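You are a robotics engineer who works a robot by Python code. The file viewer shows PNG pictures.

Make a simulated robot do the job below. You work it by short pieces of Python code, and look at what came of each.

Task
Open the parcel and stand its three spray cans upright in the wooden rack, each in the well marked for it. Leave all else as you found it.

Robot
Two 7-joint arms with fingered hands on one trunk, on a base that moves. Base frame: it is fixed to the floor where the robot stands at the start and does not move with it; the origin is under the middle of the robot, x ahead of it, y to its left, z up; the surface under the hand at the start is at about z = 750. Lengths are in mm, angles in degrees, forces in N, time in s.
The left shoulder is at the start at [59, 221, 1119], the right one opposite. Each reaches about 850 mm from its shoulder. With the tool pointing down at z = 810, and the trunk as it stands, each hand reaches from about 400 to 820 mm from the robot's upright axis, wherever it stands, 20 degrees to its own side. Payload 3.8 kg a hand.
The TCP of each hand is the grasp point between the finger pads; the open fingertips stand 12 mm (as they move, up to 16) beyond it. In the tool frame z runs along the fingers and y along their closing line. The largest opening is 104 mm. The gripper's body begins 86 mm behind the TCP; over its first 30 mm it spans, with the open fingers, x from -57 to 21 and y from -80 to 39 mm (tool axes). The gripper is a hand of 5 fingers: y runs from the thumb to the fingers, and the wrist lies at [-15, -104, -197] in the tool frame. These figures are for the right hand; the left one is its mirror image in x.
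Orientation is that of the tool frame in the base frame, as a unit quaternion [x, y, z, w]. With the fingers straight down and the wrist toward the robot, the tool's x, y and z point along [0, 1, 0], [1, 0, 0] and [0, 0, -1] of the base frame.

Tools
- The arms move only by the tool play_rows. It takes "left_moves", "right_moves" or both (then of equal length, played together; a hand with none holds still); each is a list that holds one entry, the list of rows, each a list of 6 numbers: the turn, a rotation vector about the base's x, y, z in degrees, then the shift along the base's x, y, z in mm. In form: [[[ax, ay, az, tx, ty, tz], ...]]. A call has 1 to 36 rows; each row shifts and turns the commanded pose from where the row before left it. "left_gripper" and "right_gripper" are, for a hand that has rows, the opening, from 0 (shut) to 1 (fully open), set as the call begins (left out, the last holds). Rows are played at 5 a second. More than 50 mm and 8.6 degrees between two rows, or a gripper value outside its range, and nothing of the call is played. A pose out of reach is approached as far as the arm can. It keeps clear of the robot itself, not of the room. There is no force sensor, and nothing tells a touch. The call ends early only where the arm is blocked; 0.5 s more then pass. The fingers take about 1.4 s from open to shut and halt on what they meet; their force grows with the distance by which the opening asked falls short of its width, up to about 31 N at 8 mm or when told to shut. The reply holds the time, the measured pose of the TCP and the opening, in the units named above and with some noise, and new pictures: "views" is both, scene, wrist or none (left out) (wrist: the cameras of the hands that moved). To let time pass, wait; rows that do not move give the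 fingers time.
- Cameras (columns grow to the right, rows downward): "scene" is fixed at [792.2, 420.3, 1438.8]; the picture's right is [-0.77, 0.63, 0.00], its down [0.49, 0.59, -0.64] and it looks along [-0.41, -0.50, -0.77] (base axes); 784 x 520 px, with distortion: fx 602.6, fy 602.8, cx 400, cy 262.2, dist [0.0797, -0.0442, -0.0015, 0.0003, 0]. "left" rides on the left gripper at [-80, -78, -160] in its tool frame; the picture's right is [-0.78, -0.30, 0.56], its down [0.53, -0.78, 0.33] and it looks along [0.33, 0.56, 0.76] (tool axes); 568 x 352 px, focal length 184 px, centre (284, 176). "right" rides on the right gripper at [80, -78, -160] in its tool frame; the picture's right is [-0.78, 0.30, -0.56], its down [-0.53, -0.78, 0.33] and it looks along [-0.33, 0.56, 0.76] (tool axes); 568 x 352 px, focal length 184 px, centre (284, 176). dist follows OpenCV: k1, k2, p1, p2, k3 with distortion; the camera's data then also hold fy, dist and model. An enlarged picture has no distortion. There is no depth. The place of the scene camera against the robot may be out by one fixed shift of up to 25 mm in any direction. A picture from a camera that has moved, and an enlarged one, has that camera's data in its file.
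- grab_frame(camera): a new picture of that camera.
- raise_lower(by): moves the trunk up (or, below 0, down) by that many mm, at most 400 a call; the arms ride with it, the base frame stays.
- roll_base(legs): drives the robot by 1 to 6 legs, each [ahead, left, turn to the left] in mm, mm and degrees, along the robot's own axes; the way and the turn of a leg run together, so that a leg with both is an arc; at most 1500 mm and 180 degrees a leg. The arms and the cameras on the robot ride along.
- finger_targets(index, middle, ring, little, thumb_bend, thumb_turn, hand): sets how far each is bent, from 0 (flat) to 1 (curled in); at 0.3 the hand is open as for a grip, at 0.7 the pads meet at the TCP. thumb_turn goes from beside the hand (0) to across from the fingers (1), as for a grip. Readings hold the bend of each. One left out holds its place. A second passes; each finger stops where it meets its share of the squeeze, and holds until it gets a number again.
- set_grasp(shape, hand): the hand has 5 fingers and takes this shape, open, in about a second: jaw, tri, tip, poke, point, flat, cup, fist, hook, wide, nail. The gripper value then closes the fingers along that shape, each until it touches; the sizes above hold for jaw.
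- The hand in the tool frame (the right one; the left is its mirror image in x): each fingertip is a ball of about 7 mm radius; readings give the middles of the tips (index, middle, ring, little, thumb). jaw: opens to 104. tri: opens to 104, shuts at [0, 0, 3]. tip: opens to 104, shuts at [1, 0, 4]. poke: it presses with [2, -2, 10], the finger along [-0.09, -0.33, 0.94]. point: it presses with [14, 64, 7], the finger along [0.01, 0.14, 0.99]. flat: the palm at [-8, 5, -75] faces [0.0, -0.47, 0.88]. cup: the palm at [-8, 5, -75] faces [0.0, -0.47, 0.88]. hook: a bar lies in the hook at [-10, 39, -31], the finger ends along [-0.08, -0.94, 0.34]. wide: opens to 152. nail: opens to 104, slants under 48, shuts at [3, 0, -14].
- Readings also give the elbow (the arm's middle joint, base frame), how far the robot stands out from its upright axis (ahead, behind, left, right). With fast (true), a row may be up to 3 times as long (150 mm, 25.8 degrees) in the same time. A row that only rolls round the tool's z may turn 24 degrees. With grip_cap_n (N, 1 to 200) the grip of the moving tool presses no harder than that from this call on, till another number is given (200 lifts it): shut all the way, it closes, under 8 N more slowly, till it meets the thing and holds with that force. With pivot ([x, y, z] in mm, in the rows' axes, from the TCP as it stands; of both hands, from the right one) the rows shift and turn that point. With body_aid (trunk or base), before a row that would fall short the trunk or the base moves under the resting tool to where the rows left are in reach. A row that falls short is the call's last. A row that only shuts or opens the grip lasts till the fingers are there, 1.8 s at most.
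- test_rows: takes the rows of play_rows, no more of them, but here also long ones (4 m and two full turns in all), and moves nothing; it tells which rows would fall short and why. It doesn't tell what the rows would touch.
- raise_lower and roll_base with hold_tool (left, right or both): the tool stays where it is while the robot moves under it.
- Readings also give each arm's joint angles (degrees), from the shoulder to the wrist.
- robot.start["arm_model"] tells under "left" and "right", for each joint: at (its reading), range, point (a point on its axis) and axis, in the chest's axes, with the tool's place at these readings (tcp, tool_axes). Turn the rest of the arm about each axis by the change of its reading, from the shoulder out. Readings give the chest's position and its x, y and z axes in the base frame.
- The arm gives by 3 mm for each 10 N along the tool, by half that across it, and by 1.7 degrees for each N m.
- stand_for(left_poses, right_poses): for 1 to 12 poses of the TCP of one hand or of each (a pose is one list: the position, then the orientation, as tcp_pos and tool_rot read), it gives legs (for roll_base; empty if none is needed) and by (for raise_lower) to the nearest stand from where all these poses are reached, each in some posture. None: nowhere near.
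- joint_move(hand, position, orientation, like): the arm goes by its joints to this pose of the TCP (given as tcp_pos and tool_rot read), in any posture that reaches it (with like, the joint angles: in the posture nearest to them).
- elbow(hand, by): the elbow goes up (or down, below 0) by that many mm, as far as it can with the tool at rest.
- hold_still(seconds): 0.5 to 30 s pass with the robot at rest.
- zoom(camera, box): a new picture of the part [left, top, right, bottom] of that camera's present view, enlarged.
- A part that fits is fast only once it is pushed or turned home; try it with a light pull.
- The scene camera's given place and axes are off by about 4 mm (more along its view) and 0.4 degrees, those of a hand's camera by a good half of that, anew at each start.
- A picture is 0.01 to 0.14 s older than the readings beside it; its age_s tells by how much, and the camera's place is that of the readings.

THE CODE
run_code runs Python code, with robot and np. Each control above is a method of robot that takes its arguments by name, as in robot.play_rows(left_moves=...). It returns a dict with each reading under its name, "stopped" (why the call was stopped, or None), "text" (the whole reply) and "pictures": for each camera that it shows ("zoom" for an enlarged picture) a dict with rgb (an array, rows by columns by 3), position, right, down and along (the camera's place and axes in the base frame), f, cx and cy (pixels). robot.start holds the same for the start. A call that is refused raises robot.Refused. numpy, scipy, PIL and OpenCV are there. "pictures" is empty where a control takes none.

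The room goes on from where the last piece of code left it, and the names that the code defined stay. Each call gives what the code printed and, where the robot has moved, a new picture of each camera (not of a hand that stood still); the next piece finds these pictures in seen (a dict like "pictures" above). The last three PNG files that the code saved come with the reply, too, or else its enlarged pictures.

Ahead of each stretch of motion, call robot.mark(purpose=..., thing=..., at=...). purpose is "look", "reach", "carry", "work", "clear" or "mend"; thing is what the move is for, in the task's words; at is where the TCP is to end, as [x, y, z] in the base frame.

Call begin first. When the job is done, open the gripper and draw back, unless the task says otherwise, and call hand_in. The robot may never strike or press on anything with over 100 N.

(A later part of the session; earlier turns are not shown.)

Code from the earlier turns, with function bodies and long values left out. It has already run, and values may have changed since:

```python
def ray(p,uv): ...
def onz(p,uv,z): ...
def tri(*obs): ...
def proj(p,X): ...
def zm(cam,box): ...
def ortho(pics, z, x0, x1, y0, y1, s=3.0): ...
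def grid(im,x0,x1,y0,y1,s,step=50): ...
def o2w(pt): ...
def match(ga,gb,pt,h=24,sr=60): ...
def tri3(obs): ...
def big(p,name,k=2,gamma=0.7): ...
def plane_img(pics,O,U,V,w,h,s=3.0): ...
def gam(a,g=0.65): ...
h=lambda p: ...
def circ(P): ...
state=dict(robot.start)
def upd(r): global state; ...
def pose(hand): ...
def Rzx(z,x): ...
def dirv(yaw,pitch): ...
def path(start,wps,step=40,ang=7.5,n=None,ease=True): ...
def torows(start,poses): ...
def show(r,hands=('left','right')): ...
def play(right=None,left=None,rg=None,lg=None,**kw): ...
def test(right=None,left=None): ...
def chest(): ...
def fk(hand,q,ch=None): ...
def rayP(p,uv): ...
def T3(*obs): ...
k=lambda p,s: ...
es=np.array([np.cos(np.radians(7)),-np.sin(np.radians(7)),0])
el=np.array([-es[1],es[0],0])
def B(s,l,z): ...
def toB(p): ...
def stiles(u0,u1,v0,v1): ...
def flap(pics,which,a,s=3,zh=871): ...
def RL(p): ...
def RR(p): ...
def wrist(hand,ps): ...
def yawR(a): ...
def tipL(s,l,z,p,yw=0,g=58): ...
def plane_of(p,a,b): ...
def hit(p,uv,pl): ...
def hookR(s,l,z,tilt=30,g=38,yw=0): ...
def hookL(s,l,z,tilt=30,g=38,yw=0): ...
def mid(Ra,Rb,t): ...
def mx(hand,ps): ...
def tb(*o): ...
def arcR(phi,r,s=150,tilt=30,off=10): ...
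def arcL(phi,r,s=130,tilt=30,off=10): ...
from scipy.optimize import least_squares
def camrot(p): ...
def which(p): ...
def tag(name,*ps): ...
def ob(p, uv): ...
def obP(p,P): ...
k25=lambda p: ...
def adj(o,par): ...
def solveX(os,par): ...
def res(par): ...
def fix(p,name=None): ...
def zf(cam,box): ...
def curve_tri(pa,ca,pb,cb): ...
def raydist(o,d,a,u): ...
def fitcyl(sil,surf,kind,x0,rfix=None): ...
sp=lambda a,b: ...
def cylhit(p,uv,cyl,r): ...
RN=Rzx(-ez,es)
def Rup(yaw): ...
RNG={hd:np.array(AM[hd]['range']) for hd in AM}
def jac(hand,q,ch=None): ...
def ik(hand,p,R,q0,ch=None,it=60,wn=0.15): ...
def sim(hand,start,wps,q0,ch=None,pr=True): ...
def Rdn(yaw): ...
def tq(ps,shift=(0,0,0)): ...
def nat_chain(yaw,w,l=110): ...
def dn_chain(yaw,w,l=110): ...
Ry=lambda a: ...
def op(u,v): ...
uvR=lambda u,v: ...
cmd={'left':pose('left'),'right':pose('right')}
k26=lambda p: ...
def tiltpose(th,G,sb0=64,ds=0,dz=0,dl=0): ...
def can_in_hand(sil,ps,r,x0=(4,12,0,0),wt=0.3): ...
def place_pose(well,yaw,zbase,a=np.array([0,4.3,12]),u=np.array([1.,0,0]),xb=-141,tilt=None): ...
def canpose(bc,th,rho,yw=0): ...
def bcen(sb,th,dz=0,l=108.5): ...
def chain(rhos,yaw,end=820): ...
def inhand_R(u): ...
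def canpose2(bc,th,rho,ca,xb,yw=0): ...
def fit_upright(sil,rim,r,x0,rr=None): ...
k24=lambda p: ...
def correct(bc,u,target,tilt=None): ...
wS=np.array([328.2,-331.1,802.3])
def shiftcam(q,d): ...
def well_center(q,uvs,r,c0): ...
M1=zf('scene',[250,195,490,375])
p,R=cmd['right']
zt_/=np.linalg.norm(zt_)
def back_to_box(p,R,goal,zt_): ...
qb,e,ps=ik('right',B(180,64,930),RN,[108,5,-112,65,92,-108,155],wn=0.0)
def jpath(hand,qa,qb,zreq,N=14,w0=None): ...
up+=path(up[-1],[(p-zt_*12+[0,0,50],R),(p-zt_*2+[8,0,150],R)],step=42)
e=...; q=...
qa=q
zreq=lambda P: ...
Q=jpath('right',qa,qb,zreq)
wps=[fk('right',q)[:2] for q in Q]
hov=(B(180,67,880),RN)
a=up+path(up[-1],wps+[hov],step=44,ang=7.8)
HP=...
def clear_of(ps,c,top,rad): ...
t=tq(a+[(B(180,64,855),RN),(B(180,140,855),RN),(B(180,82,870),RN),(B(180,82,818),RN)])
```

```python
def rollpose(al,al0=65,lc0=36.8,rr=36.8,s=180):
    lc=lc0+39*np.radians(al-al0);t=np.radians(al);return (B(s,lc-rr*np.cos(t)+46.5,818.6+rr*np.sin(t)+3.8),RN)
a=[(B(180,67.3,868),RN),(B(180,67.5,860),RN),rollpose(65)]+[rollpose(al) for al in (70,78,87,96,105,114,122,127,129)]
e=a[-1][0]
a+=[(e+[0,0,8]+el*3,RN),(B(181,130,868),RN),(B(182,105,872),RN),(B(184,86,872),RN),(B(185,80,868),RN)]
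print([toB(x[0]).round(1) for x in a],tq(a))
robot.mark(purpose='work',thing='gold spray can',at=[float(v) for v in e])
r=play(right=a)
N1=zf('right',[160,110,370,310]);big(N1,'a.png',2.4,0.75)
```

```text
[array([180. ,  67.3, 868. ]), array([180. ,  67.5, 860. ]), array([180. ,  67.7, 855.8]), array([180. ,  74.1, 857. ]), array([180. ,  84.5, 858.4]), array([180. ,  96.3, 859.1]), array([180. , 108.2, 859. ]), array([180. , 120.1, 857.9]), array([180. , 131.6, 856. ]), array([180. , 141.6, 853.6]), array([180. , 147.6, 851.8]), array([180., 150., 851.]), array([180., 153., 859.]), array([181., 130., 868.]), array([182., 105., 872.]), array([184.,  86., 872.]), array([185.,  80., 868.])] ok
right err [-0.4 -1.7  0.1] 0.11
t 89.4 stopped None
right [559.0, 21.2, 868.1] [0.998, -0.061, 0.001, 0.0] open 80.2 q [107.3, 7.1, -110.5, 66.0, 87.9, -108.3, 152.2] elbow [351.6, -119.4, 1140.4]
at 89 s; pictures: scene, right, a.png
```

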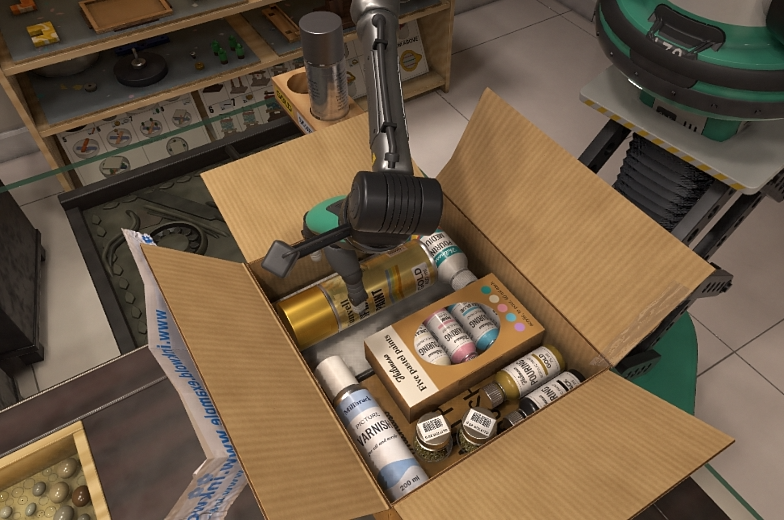

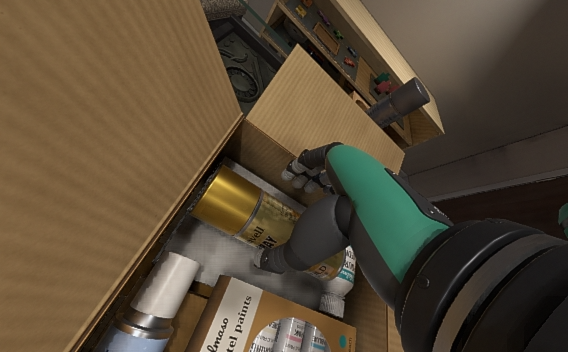

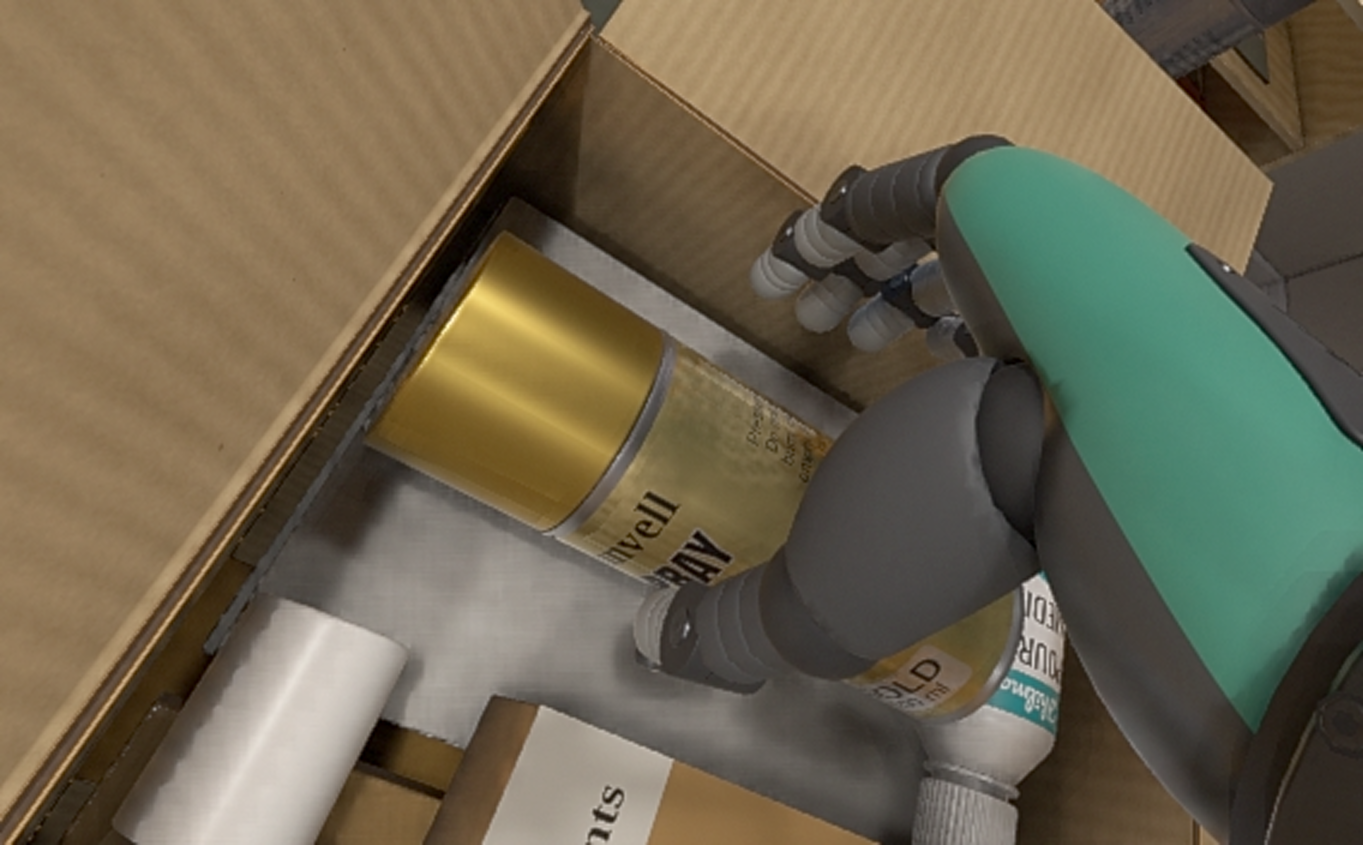

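```python
def fitcyl_z(sil,kind,x0,r,z):
    rs=[ray(p,uv) for p,uv in sil]
    def mk(x):
        if kind=='s': return B(185,x[0],z),es*np.cos(x[1])+el*np.sin(x[1])
        return B(x[0],250,z),el*np.cos(x[1])+es*np.sin(x[1])
    s=least_squares(lambda x:[raydist(o,d,*mk(x))-r for o,d in rs],x0);print(s.x[0].round(1),np.degrees(s.x[1]).round(1),s.fun);return mk(s.x)
goldc=fitcyl_z([(N1,k24(p)) for p in [(515,235),(668,335),(825,435),(372,446),(548,533),(635,580),(850,683),(910,714)]],'s',[78,0],32.2,818.6)
N2=zf('scene',[250,195,490,375]);big(N2,'a.png',2,0.85)
```

```text
78.1 -0.8 [ 0.5 -0.3 -0.6 -0.1 -0.3  0.6 -0.5 -0.2]
at 89 s; pictures: a.png
```

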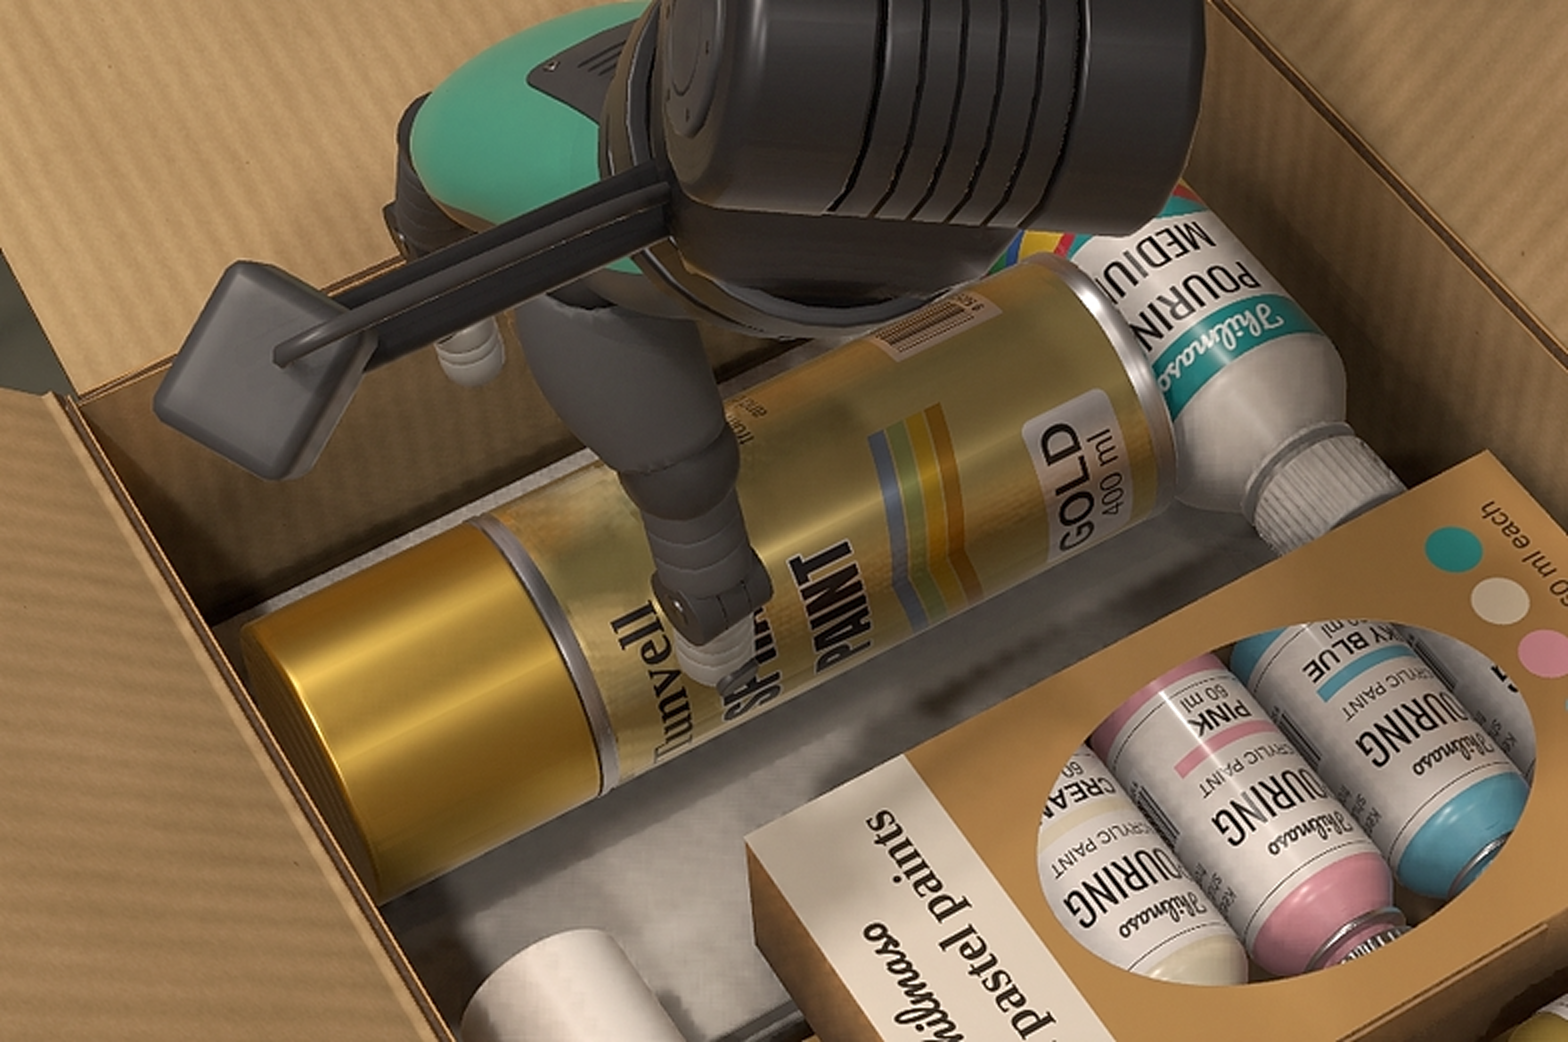

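```python
Gg=(B(177,79,818.5),RN)
robot.mark(purpose='reach',thing='gold spray can',at=[float(v) for v in Gg[0]])
r=play(right=[(B(182,79.5,860),RN),(B(178,79.3,843),RN),(B(177,79,828),RN),(B(177,79,821),RN),Gg])
print(r['right_fingertips'])
if abs(pose('right')[0][2]-818.5)<2.5:
    r=play(right=[cmd['right']]*4,rg=0.0)
    print(r['right_fingertips'],r['right_bend'])
N3=zf('right',[190,110,400,320]);big(N3,'a.png',2.4,0.75)
```

```text
right err [-0.6  0.3 -0.3] 0.16
t 90.9 stopped None
right [550.7, 23.1, 818.2] [0.998, -0.061, 0.001, 0.001] open 80.2 q [102.2, 6.5, -111.7, 65.5, 85.1, -105.0, 154.3] elbow [351.4, -116.3, 1113.4]
[[4.9, 46.5, 3.4], [-11.2, 45.6, 3.9], [-26.7, 48.3, -0.3], [-43.3, 49.4, -15.0], [1.3, -46.9, 3.1]]
right err [-0.8  0.3 -0.2] 0.17
t 92.9 stopped None
right [550.5, 23.1, 818.3] [0.998, -0.06, 0.0, 0.001] open 50.4 q [102.2, 6.5, -111.7, 65.6, 85.1, -104.9, 154.3] elbow [353.2, -115.7, 1115.3]
[[5.4, 36.0, 3.4], [-11.4, 36.6, 3.9], [-27.2, 35.2, 0.6], [-42.6, 32.2, -13.8], [0.4, -37.5, 2.6]] [0.48, 0.48, 0.49, 0.53, 0.54, 0.99]
at 93 s; pictures: scene, right, a.png
```

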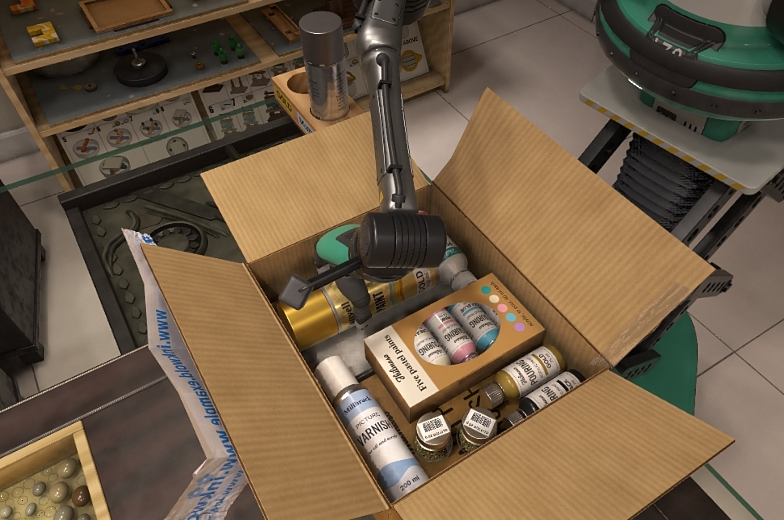

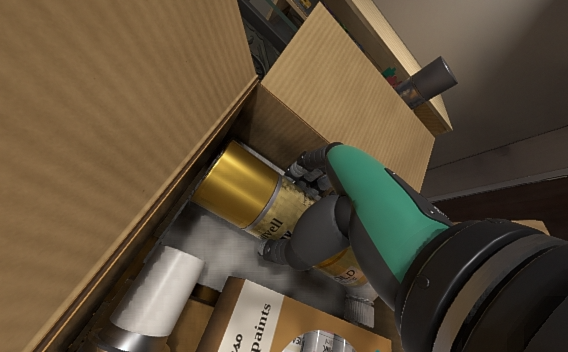

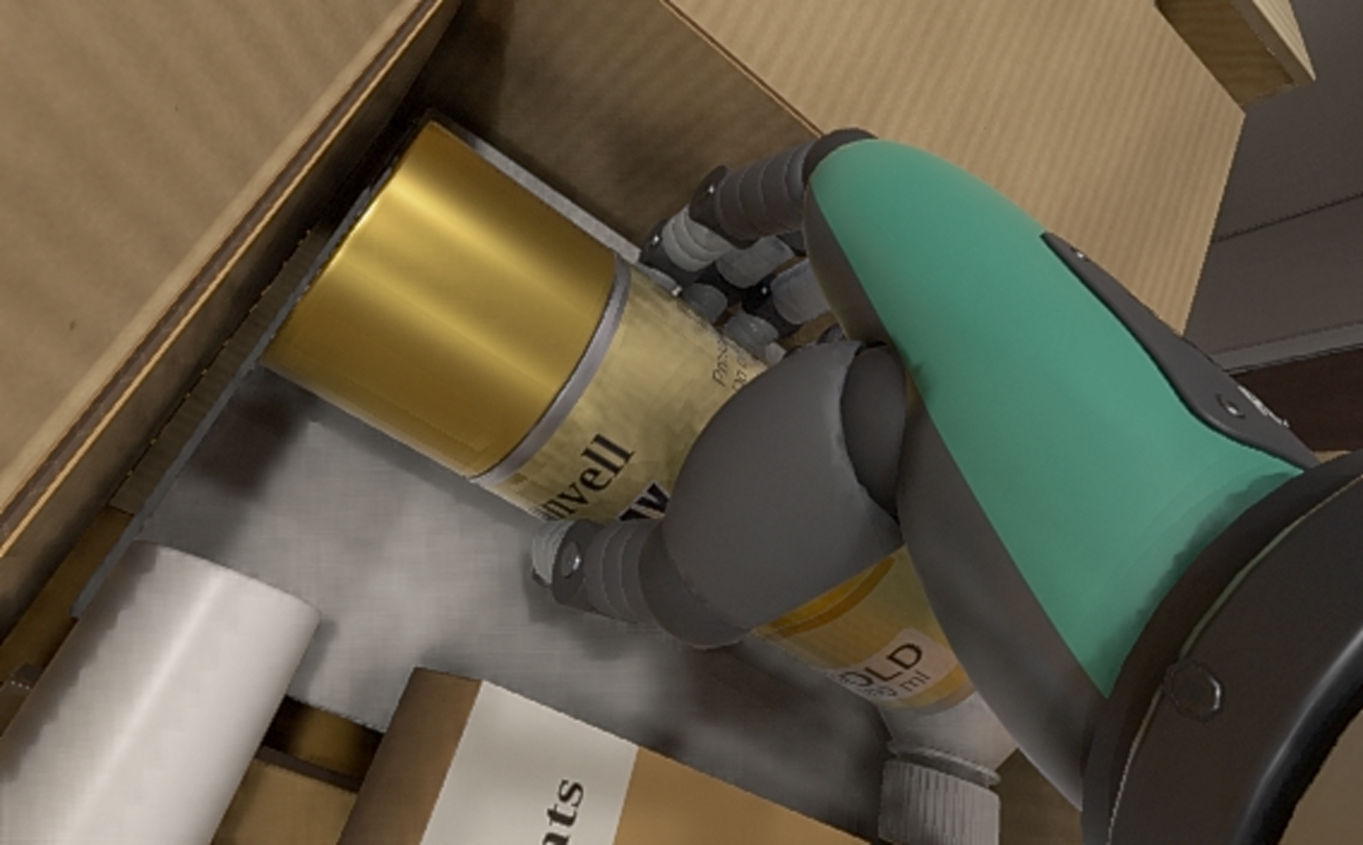

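```python
ca=can_in_hand([(N3,k24(p)) for p in [(440,124),(615,252),(760,362),(265,366),(470,478),(545,522),(760,636),(880,700)]],pose('right'),32.2,x0=(0,0,0,0),wt=0.1)
XG=-116.5;wG=np.array([316.4,-421.0,802.3])
ca0=(np.array([0,ca[0][1],ca[0][2]]),np.array([1.,0,0]))
p,R=cmd['right'];b0=p+R.apply(ca0[0]+[XG,0,0]);print(toB(b0))
cp=lambda bc,th,rho:canpose2(bc,th,rho,ca0,XG)
for rf in (60,72):
    wp=[cp(b0+[0,0,8],0,0),cp(b0+es*2+[0,0,40],5,3),cp(b0+es*10+[0,0,72],20,17),cp(B(100,50,930),42,38),cp(B(160,-70,945),72,rf-8),cp(B(140,-215,945),88,rf),cp(np.array([400,-400,935.]),90,rf),cp(np.array([335,-428,872.]),90,rf),cp(np.array([wG[0],wG[1],812.]),90,rf)]
    a=path(cmd['right'],wp,step=36,ang=7)
    print(rf,len(a),mx('right',a),tq(a+[cp(np.array([wG[0],wG[1],757.]),90,rf)]),clear_of(a,wS,958,33))
```

```text
y,z [-0.4  1.4] tilt deg [ 0.6 -3.5] res [-0.1  0.3 -0.1 -0.3 -0.1  0.5  0.1 -0.2]
[ 60.5  79.4 817.1]
60 28 (np.float64(6.9), np.float64(39.9)) ok 20.4
72 29 (np.float64(6.8), np.float64(39.8)) ok 26.6
at 93 s; pictures: scene
```

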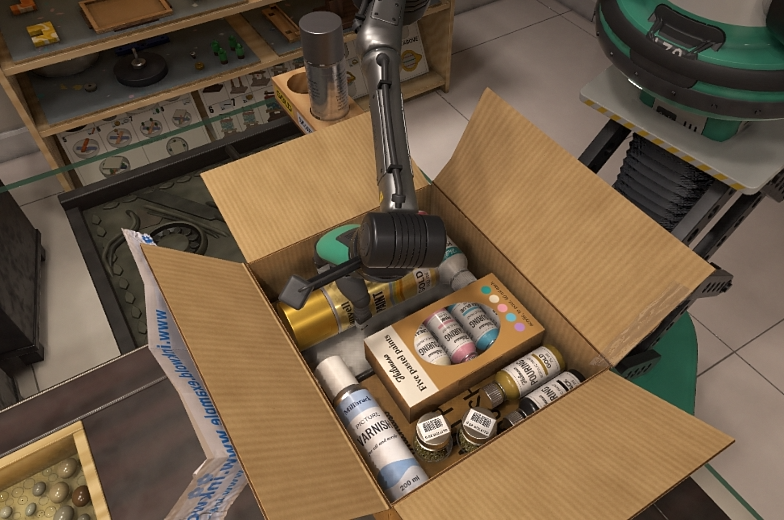

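```python
rf=70
wp=[cp(b0+[0,0,8],0,0),cp(b0+es*2+[0,0,40],5,3),cp(b0+es*10+[0,0,72],20,17),cp(B(100,50,930),42,38),cp(B(160,-70,955),72,rf-8),cp(B(140,-215,962),88,rf),cp(np.array([400,-410,950.]),90,rf),cp(np.array([335,-432,875.]),90,rf),cp(np.array([wG[0],wG[1],811.]),90,rf)]
a=path(cmd['right'],wp,step=36,ang=7)
t=tq(a+[cp(np.array([wG[0],wG[1],757.]),90,rf)]);print(len(a),mx('right',a),t,clear_of(a,wS,958,33),clear_of(a[:-5],wS,958,33))
if t=='ok':
    robot.mark(purpose='carry',thing='gold spray can',at=[float(v) for v in cp(np.array([wG[0],wG[1],759.]),90,rf)[0]])
    r=play(right=a[:7]);print(r['right_fingertips'])
    N4=zf('right',[190,110,400,320]);big(N4,'a.png',2.4,0.75)
```

```text
29 (np.float64(6.9), np.float64(41.0)) ok 36.3 49.5
right err [2.1 1.1 0.9] 0.14
t 94.9 stopped None
right [557.5, 13.5, 973.7] [0.939, 0.015, 0.271, -0.212] open 50.2 q [117.7, 38.2, -102.9, 111.7, 70.2, -87.6, 172.3] elbow [296.1, -269.5, 1188.8]
[[5.4, 36.0, 3.4], [-11.4, 36.6, 3.9], [-28.1, 36.0, 1.1], [-41.7, 31.0, -13.3], [-0.1, -37.3, 2.6]]
at 95 s; pictures: scene, right, a.png
```

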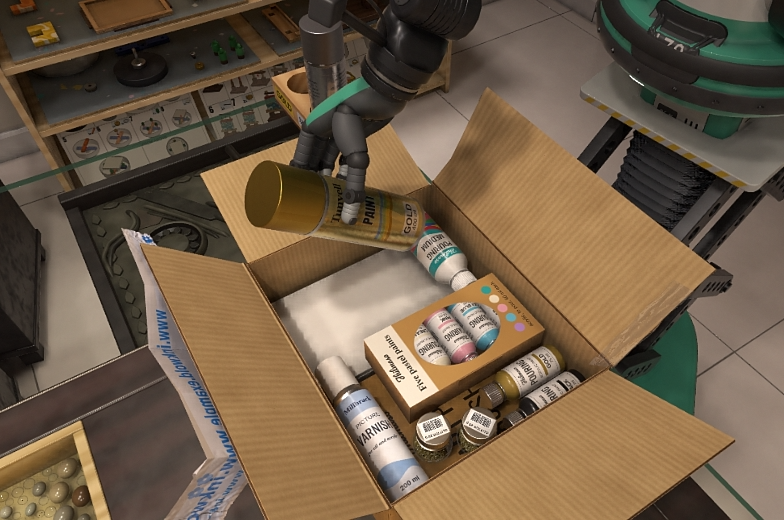

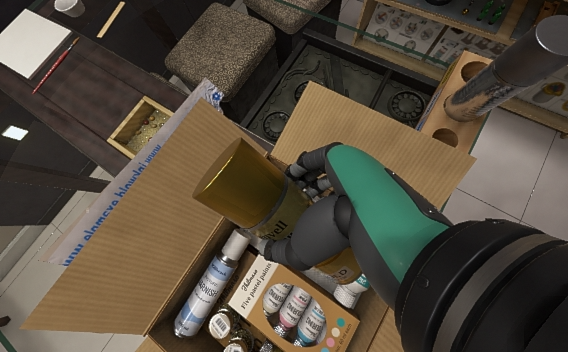

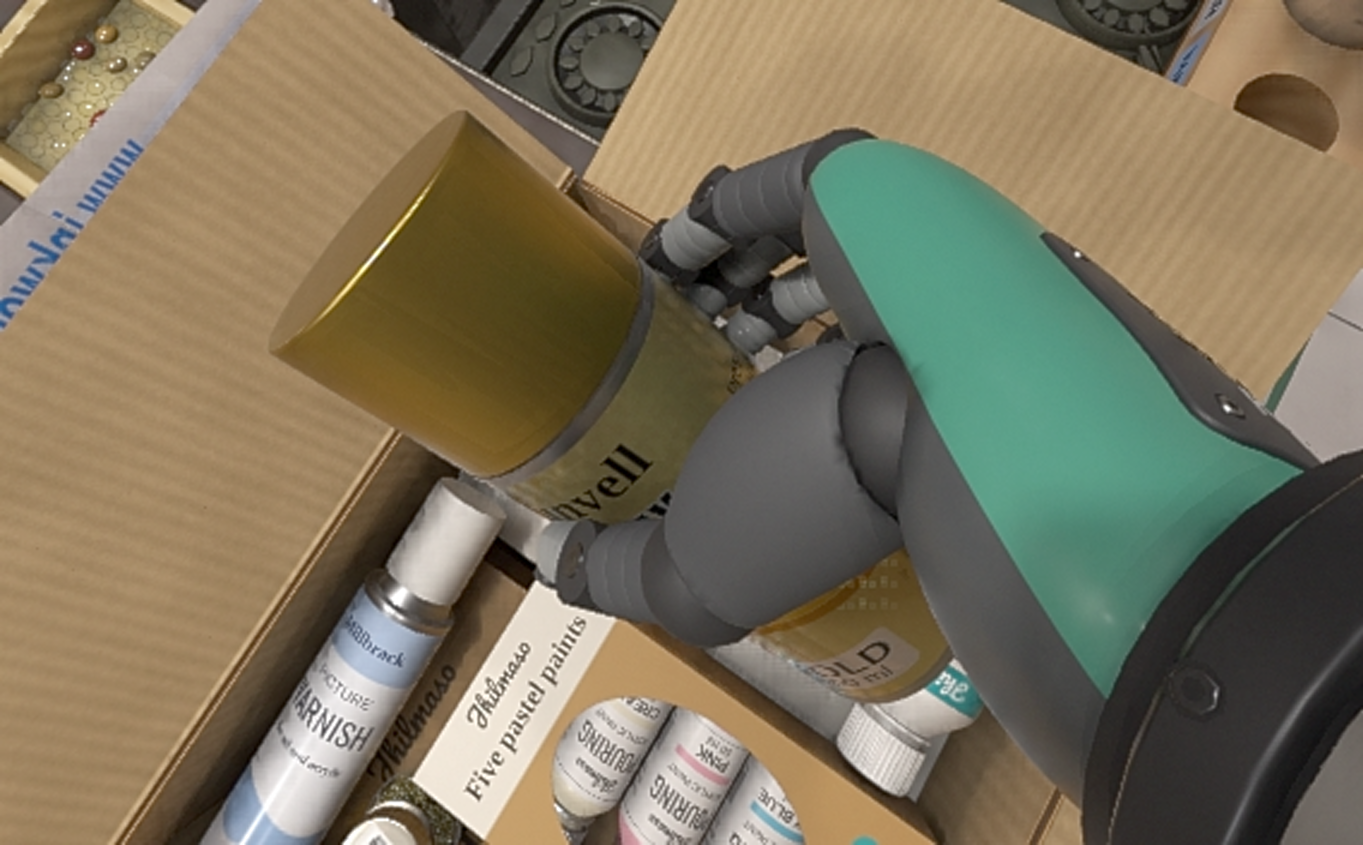

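```python
N5=zf('scene',[235,140,445,270]);big(N5,'a.png',1.8,0.8)
ca=can_in_hand([(N4,k24(p)) for p in [(478,120),(640,262),(745,352),(280,360),(470,474),(545,518),(760,636),(850,690)]],pose('right'),32.2,x0=(0,0,0,0),wt=0.1)
```

```text
y,z [0.4 1. ] tilt deg [ -0.5 -10.7] res [ 0.1 -0.2  0.1 -0.5  0.4  0.6 -0.5  0.1]
at 95 s; pictures: a.png
```

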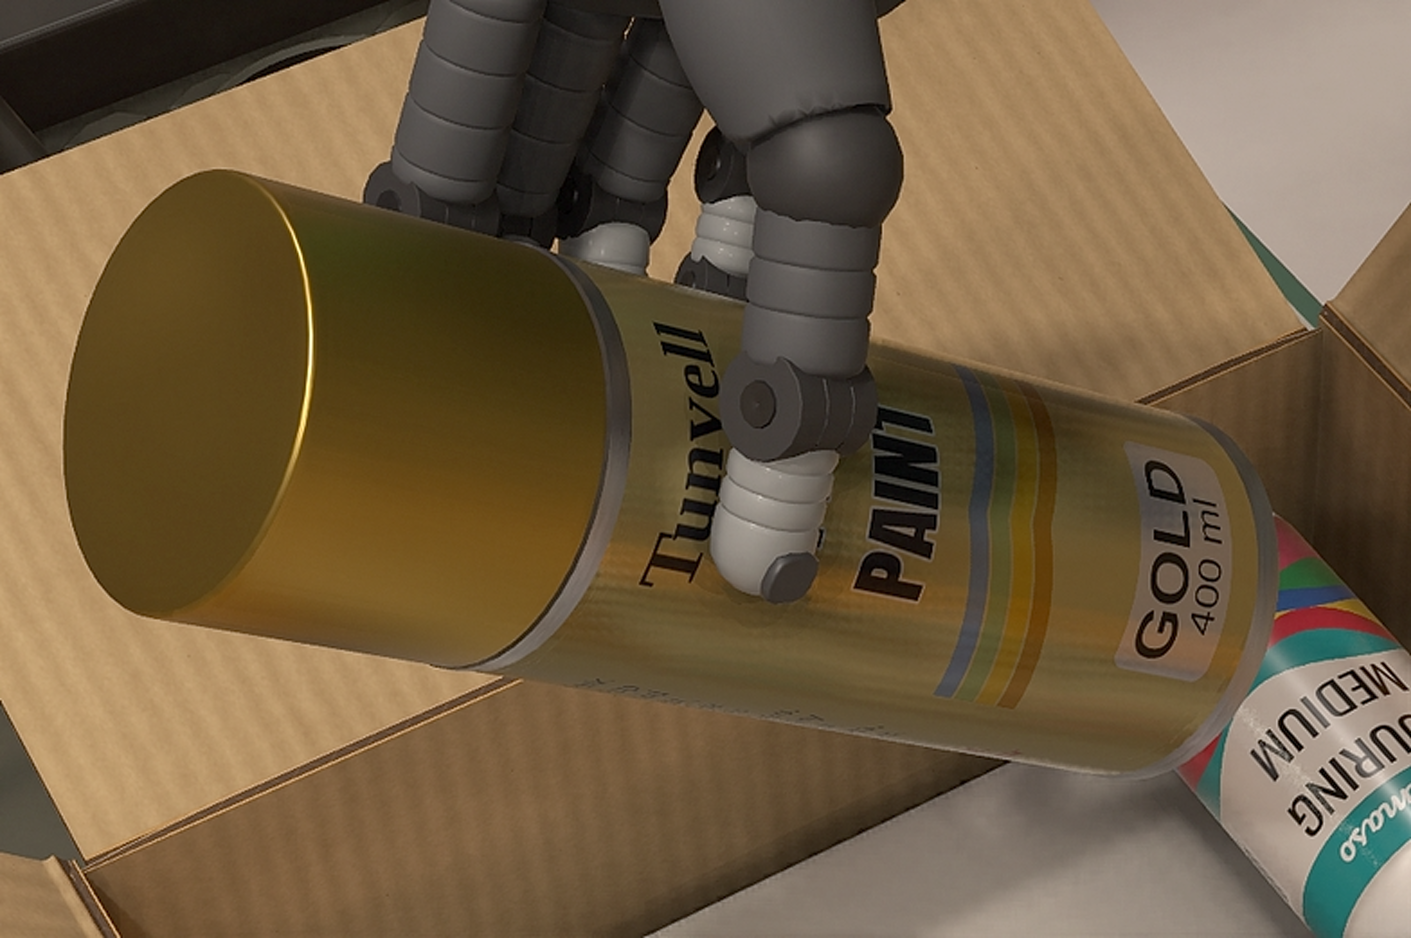

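```python
k18=lambda p:k(p,1.8)
ca=can_in_hand([(N4,k24(p)) for p in [(478,120),(640,262),(745,352),(280,360),(470,474),(545,518),(760,636),(850,690)]]+[(N5,k18(p)) for p in [(250,175),(550,255),(890,343),(1180,413),(165,621),(450,666),(800,727),(1110,775)]],pose('right'),32.2,x0=(0,0,0,0),wt=0.1)
u_=ca[1].copy();u_[1]*=0.3;u_[2]*=0.7;u_/=np.linalg.norm(u_);ca1=(ca[0],u_)
cp=lambda bc,th,rho:canpose2(bc,th,rho,ca1,XG)
wp=[cp(B(128,25,938),55,45),cp(B(170,-70,955),76,rf-8),cp(B(145,-215,962),89,rf),cp(np.array([400,-410,950.]),90,rf),cp(np.array([335,-430,875.]),90,rf),cp(np.array([wG[0],wG[1],812.]),90,rf)]
a=path(cmd['right'],wp,step=36,ang=7)
t=tq(a+[cp(np.array([wG[0],wG[1],757.]),90,rf)]);print(len(a),mx('right',a),t,clear_of(a,wS,958,33),clear_of(a[:-5],wS,958,33))
if t=='ok':
    r=play(right=a);print(r['right_fingertips'])
    J1=zf('right',[190,110,400,320]);big(J1,'a.png',2.4,0.75)
    J2=zf('scene',[245,0,385,140]);big(J2,'b.png',2,0.8)
```

```text
y,z [-0.3 -1. ] tilt deg [ 0.4 -7.7] res [ 0.7 -0.5 -1.  -0.5  0.3  0.5 -0.7 -0.2  0.2 -0.1 -0.2  0.6  0.  -0.2  0.4 -0. ]
23 (np.float64(6.7), np.float64(39.9)) ok 36.8 48.6
right err [ 0.1 -0.1  1.1] 0.5
t 100.3 stopped None
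right [317.2, -420.3, 929.5] [0.632, 0.384, 0.573, -0.353] open 49.3 q [143.3, 143.3, -121.0, 90.4, 142.2, -68.7, -2.5] elbow [-89.1, -306.6, 959.4]
[[5.3, 34.9, 4.2], [-11.4, 36.6, 3.9], [-26.9, 36.6, -0.3], [-41.7, 31.4, -12.7], [-0.1, -37.3, 2.6]]
at 100 s; pictures: scene, right, a.png, b.png
```

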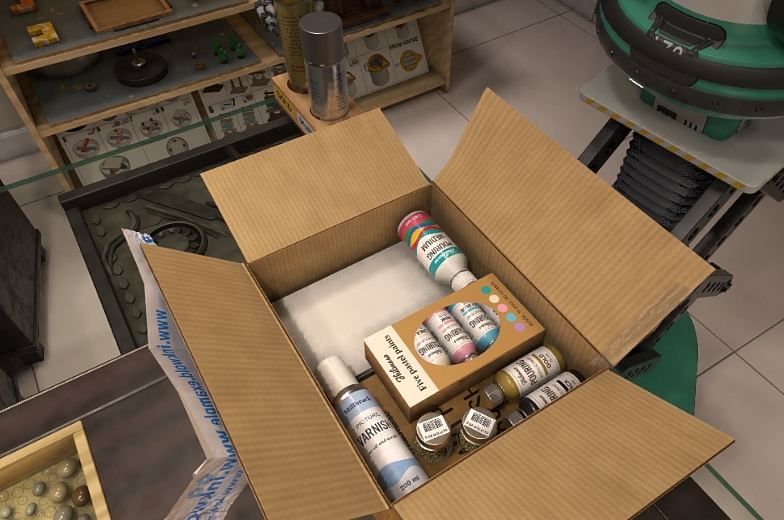

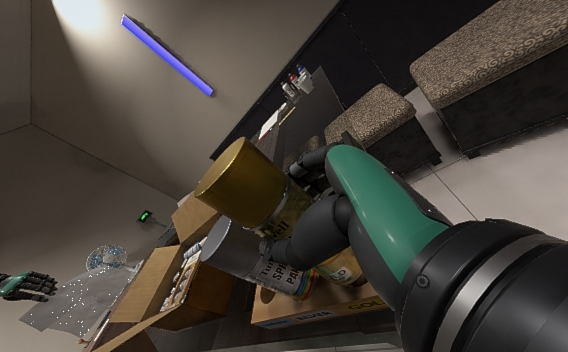

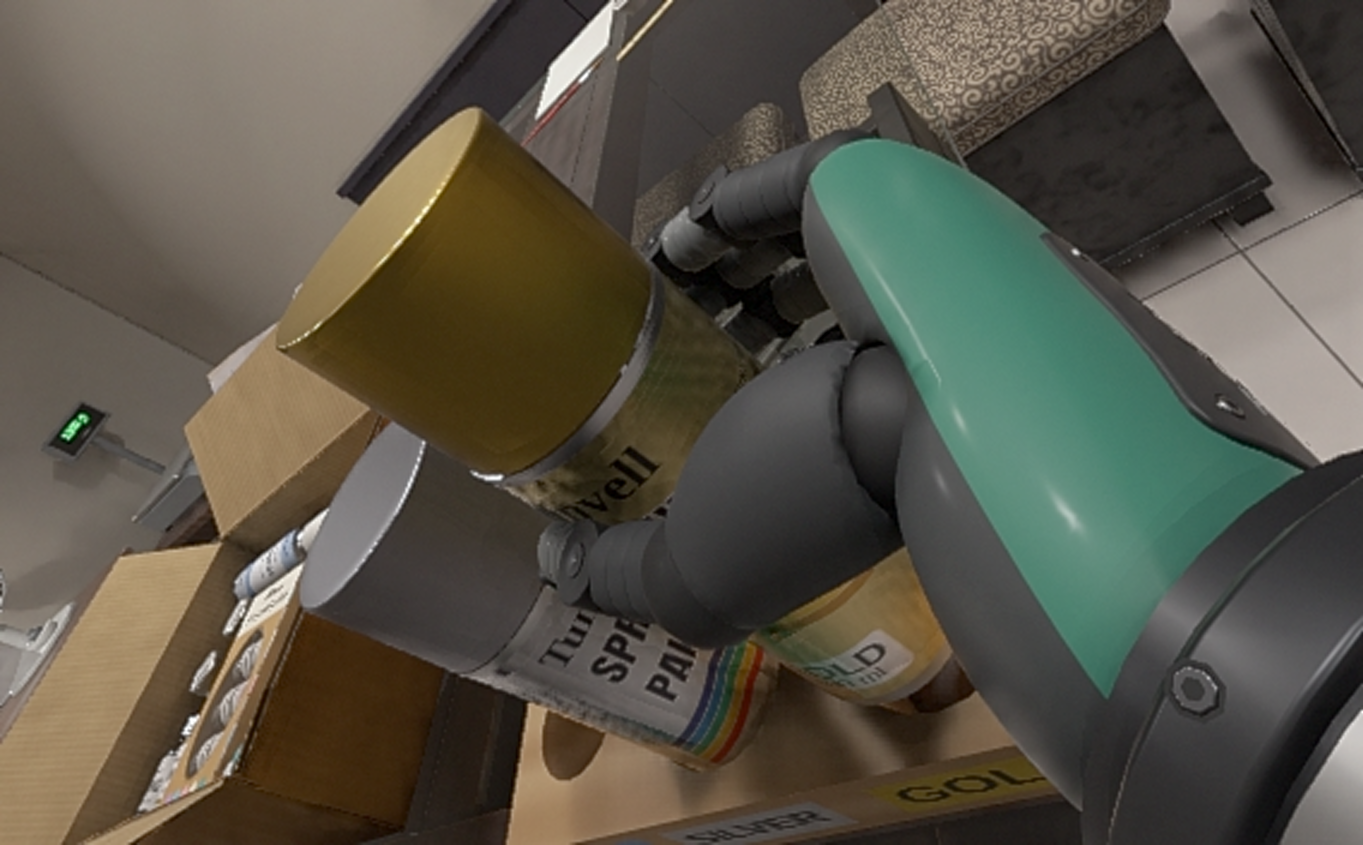

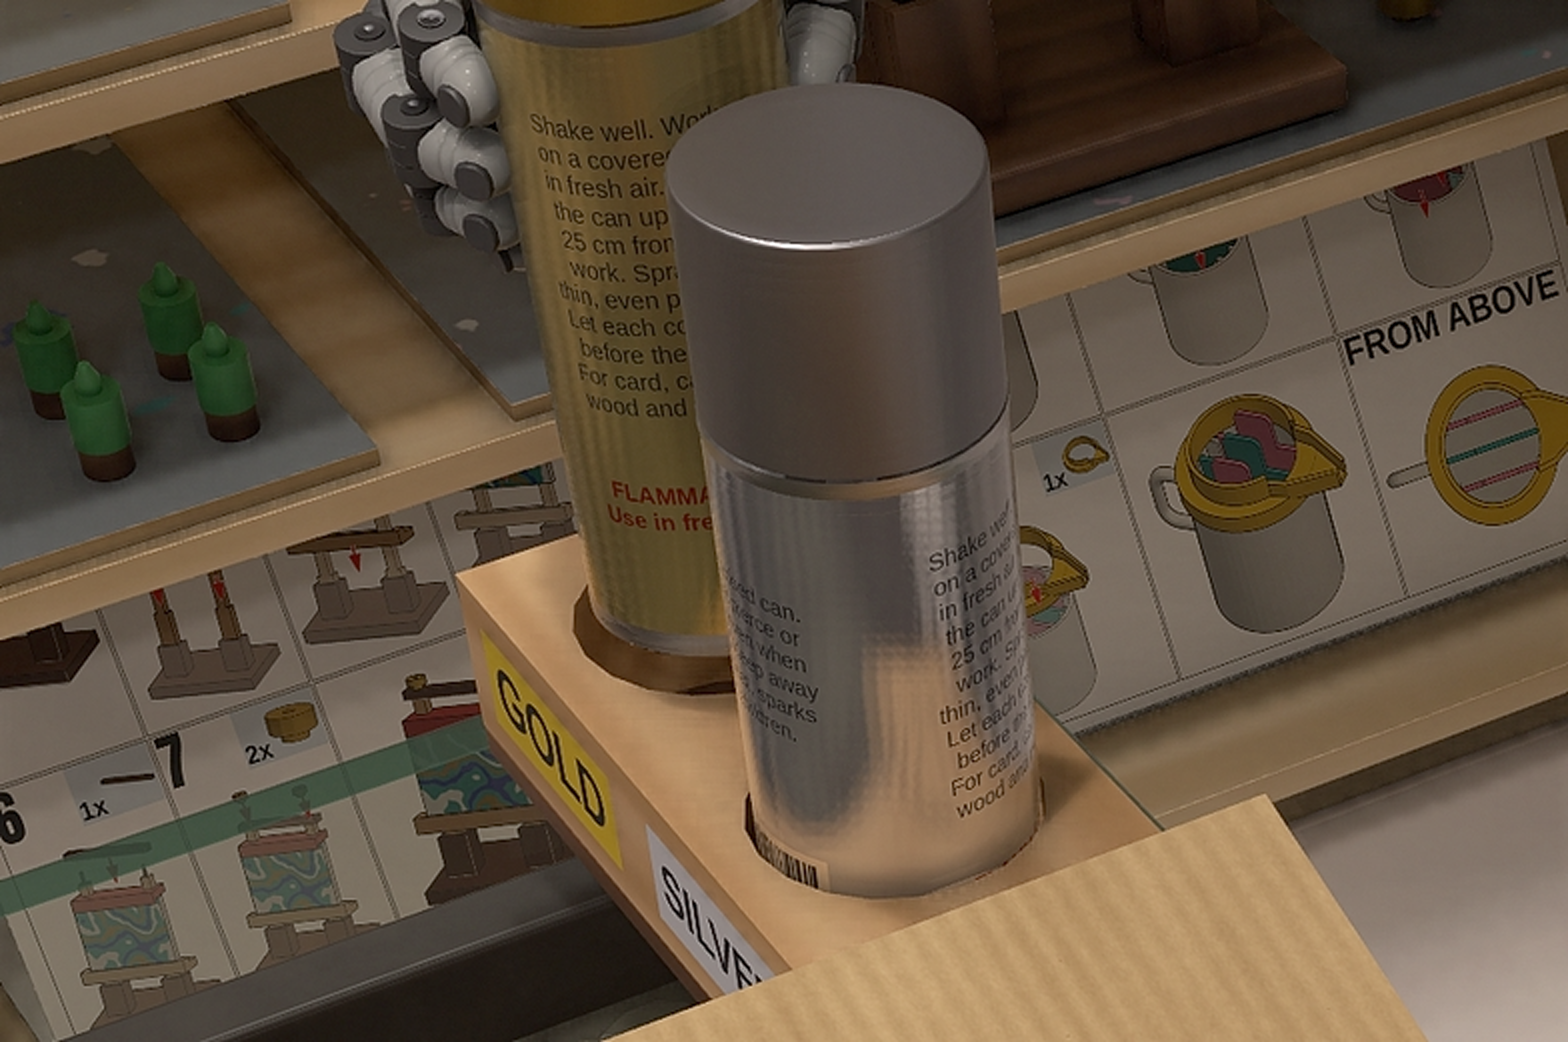

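```python
cS=well_center(J2,[h(p) for p in [(573,622),(605,670),(660,692),(700,695),(580,598)]],33.7,wG);print('well by scene',cS)
cH=well_center(J1,[k24(p) for p in [(895,710),(925,713),(955,703),(973,690)]],33.8,wG+[-2,0,0]);print('well by hand cam',cH)
J1s=shiftcam(J1,0.5*(wG[:2]-cH)+0.5*np.array([1.9,-0.3]))
sil=[(J2,h(p)) for p in [(478,30),(530,290),(560,440),(586,580),(785,30),(790,80)]]+[(J1s,k24(p)) for p in [(490,118),(650,262),(750,352),(285,357),(470,470),(545,515),(760,640),(840,692)]]
rim=[(J2,h(p)) for p in [(690,657),(640,648),(606,626),(720,656)]]+[(J1s,k24(p)) for p in [(880,707),(915,695),(942,672)]]
bc,u=fit_upright(sil,rim,32.2,[316,-421,812,0,0],32.2)
```

```text
well by scene [ 316.5 -420.6]
well by hand cam [ 314.3 -422. ]
base [ 315.9 -415.5  812.6] tilt x,y deg [ 0.1 -3.6] res [-0.5 -0.6 -0.7 -0.3  0.2 -0.3  0.3 -0.3 -0.7 -0.3 -0.2 -0.3 -1.6 -0.8  0.3  0.1 -0.8  0.   0.7 -0.1 -0.7]
at 100 s; pictures: none, as the robot has not moved
```

```python
wG=np.array([316.5,-420.8,802.3])
tg=correct(bc,u,wG+[0,0,4.5])
r=play(right=path(cmd['right'],[tg],step=6,ang=2))
J1=zf('right',[290,215,410,315]);big(J1,'a.png',2.4,0.7)
J2=zf('scene',[245,0,385,140]);big(J2,'b.png',2,0.8)
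J3=zf('right',[190,110,400,320]);big(J3,'c.png',2.4,0.75)
```

```text
right err [ 0.7 -0.1  1.3] 0.43
t 101.4 stopped None
right [318.2, -418.3, 924.0] [0.642, 0.402, 0.563, -0.331] open 49.3 q [143.1, 143.5, -120.8, 91.3, 140.6, -68.1, -4.8] elbow [-91.4, -305.1, 955.4]
at 101 s; pictures: scene, right, a.png, b.png, c.png
```

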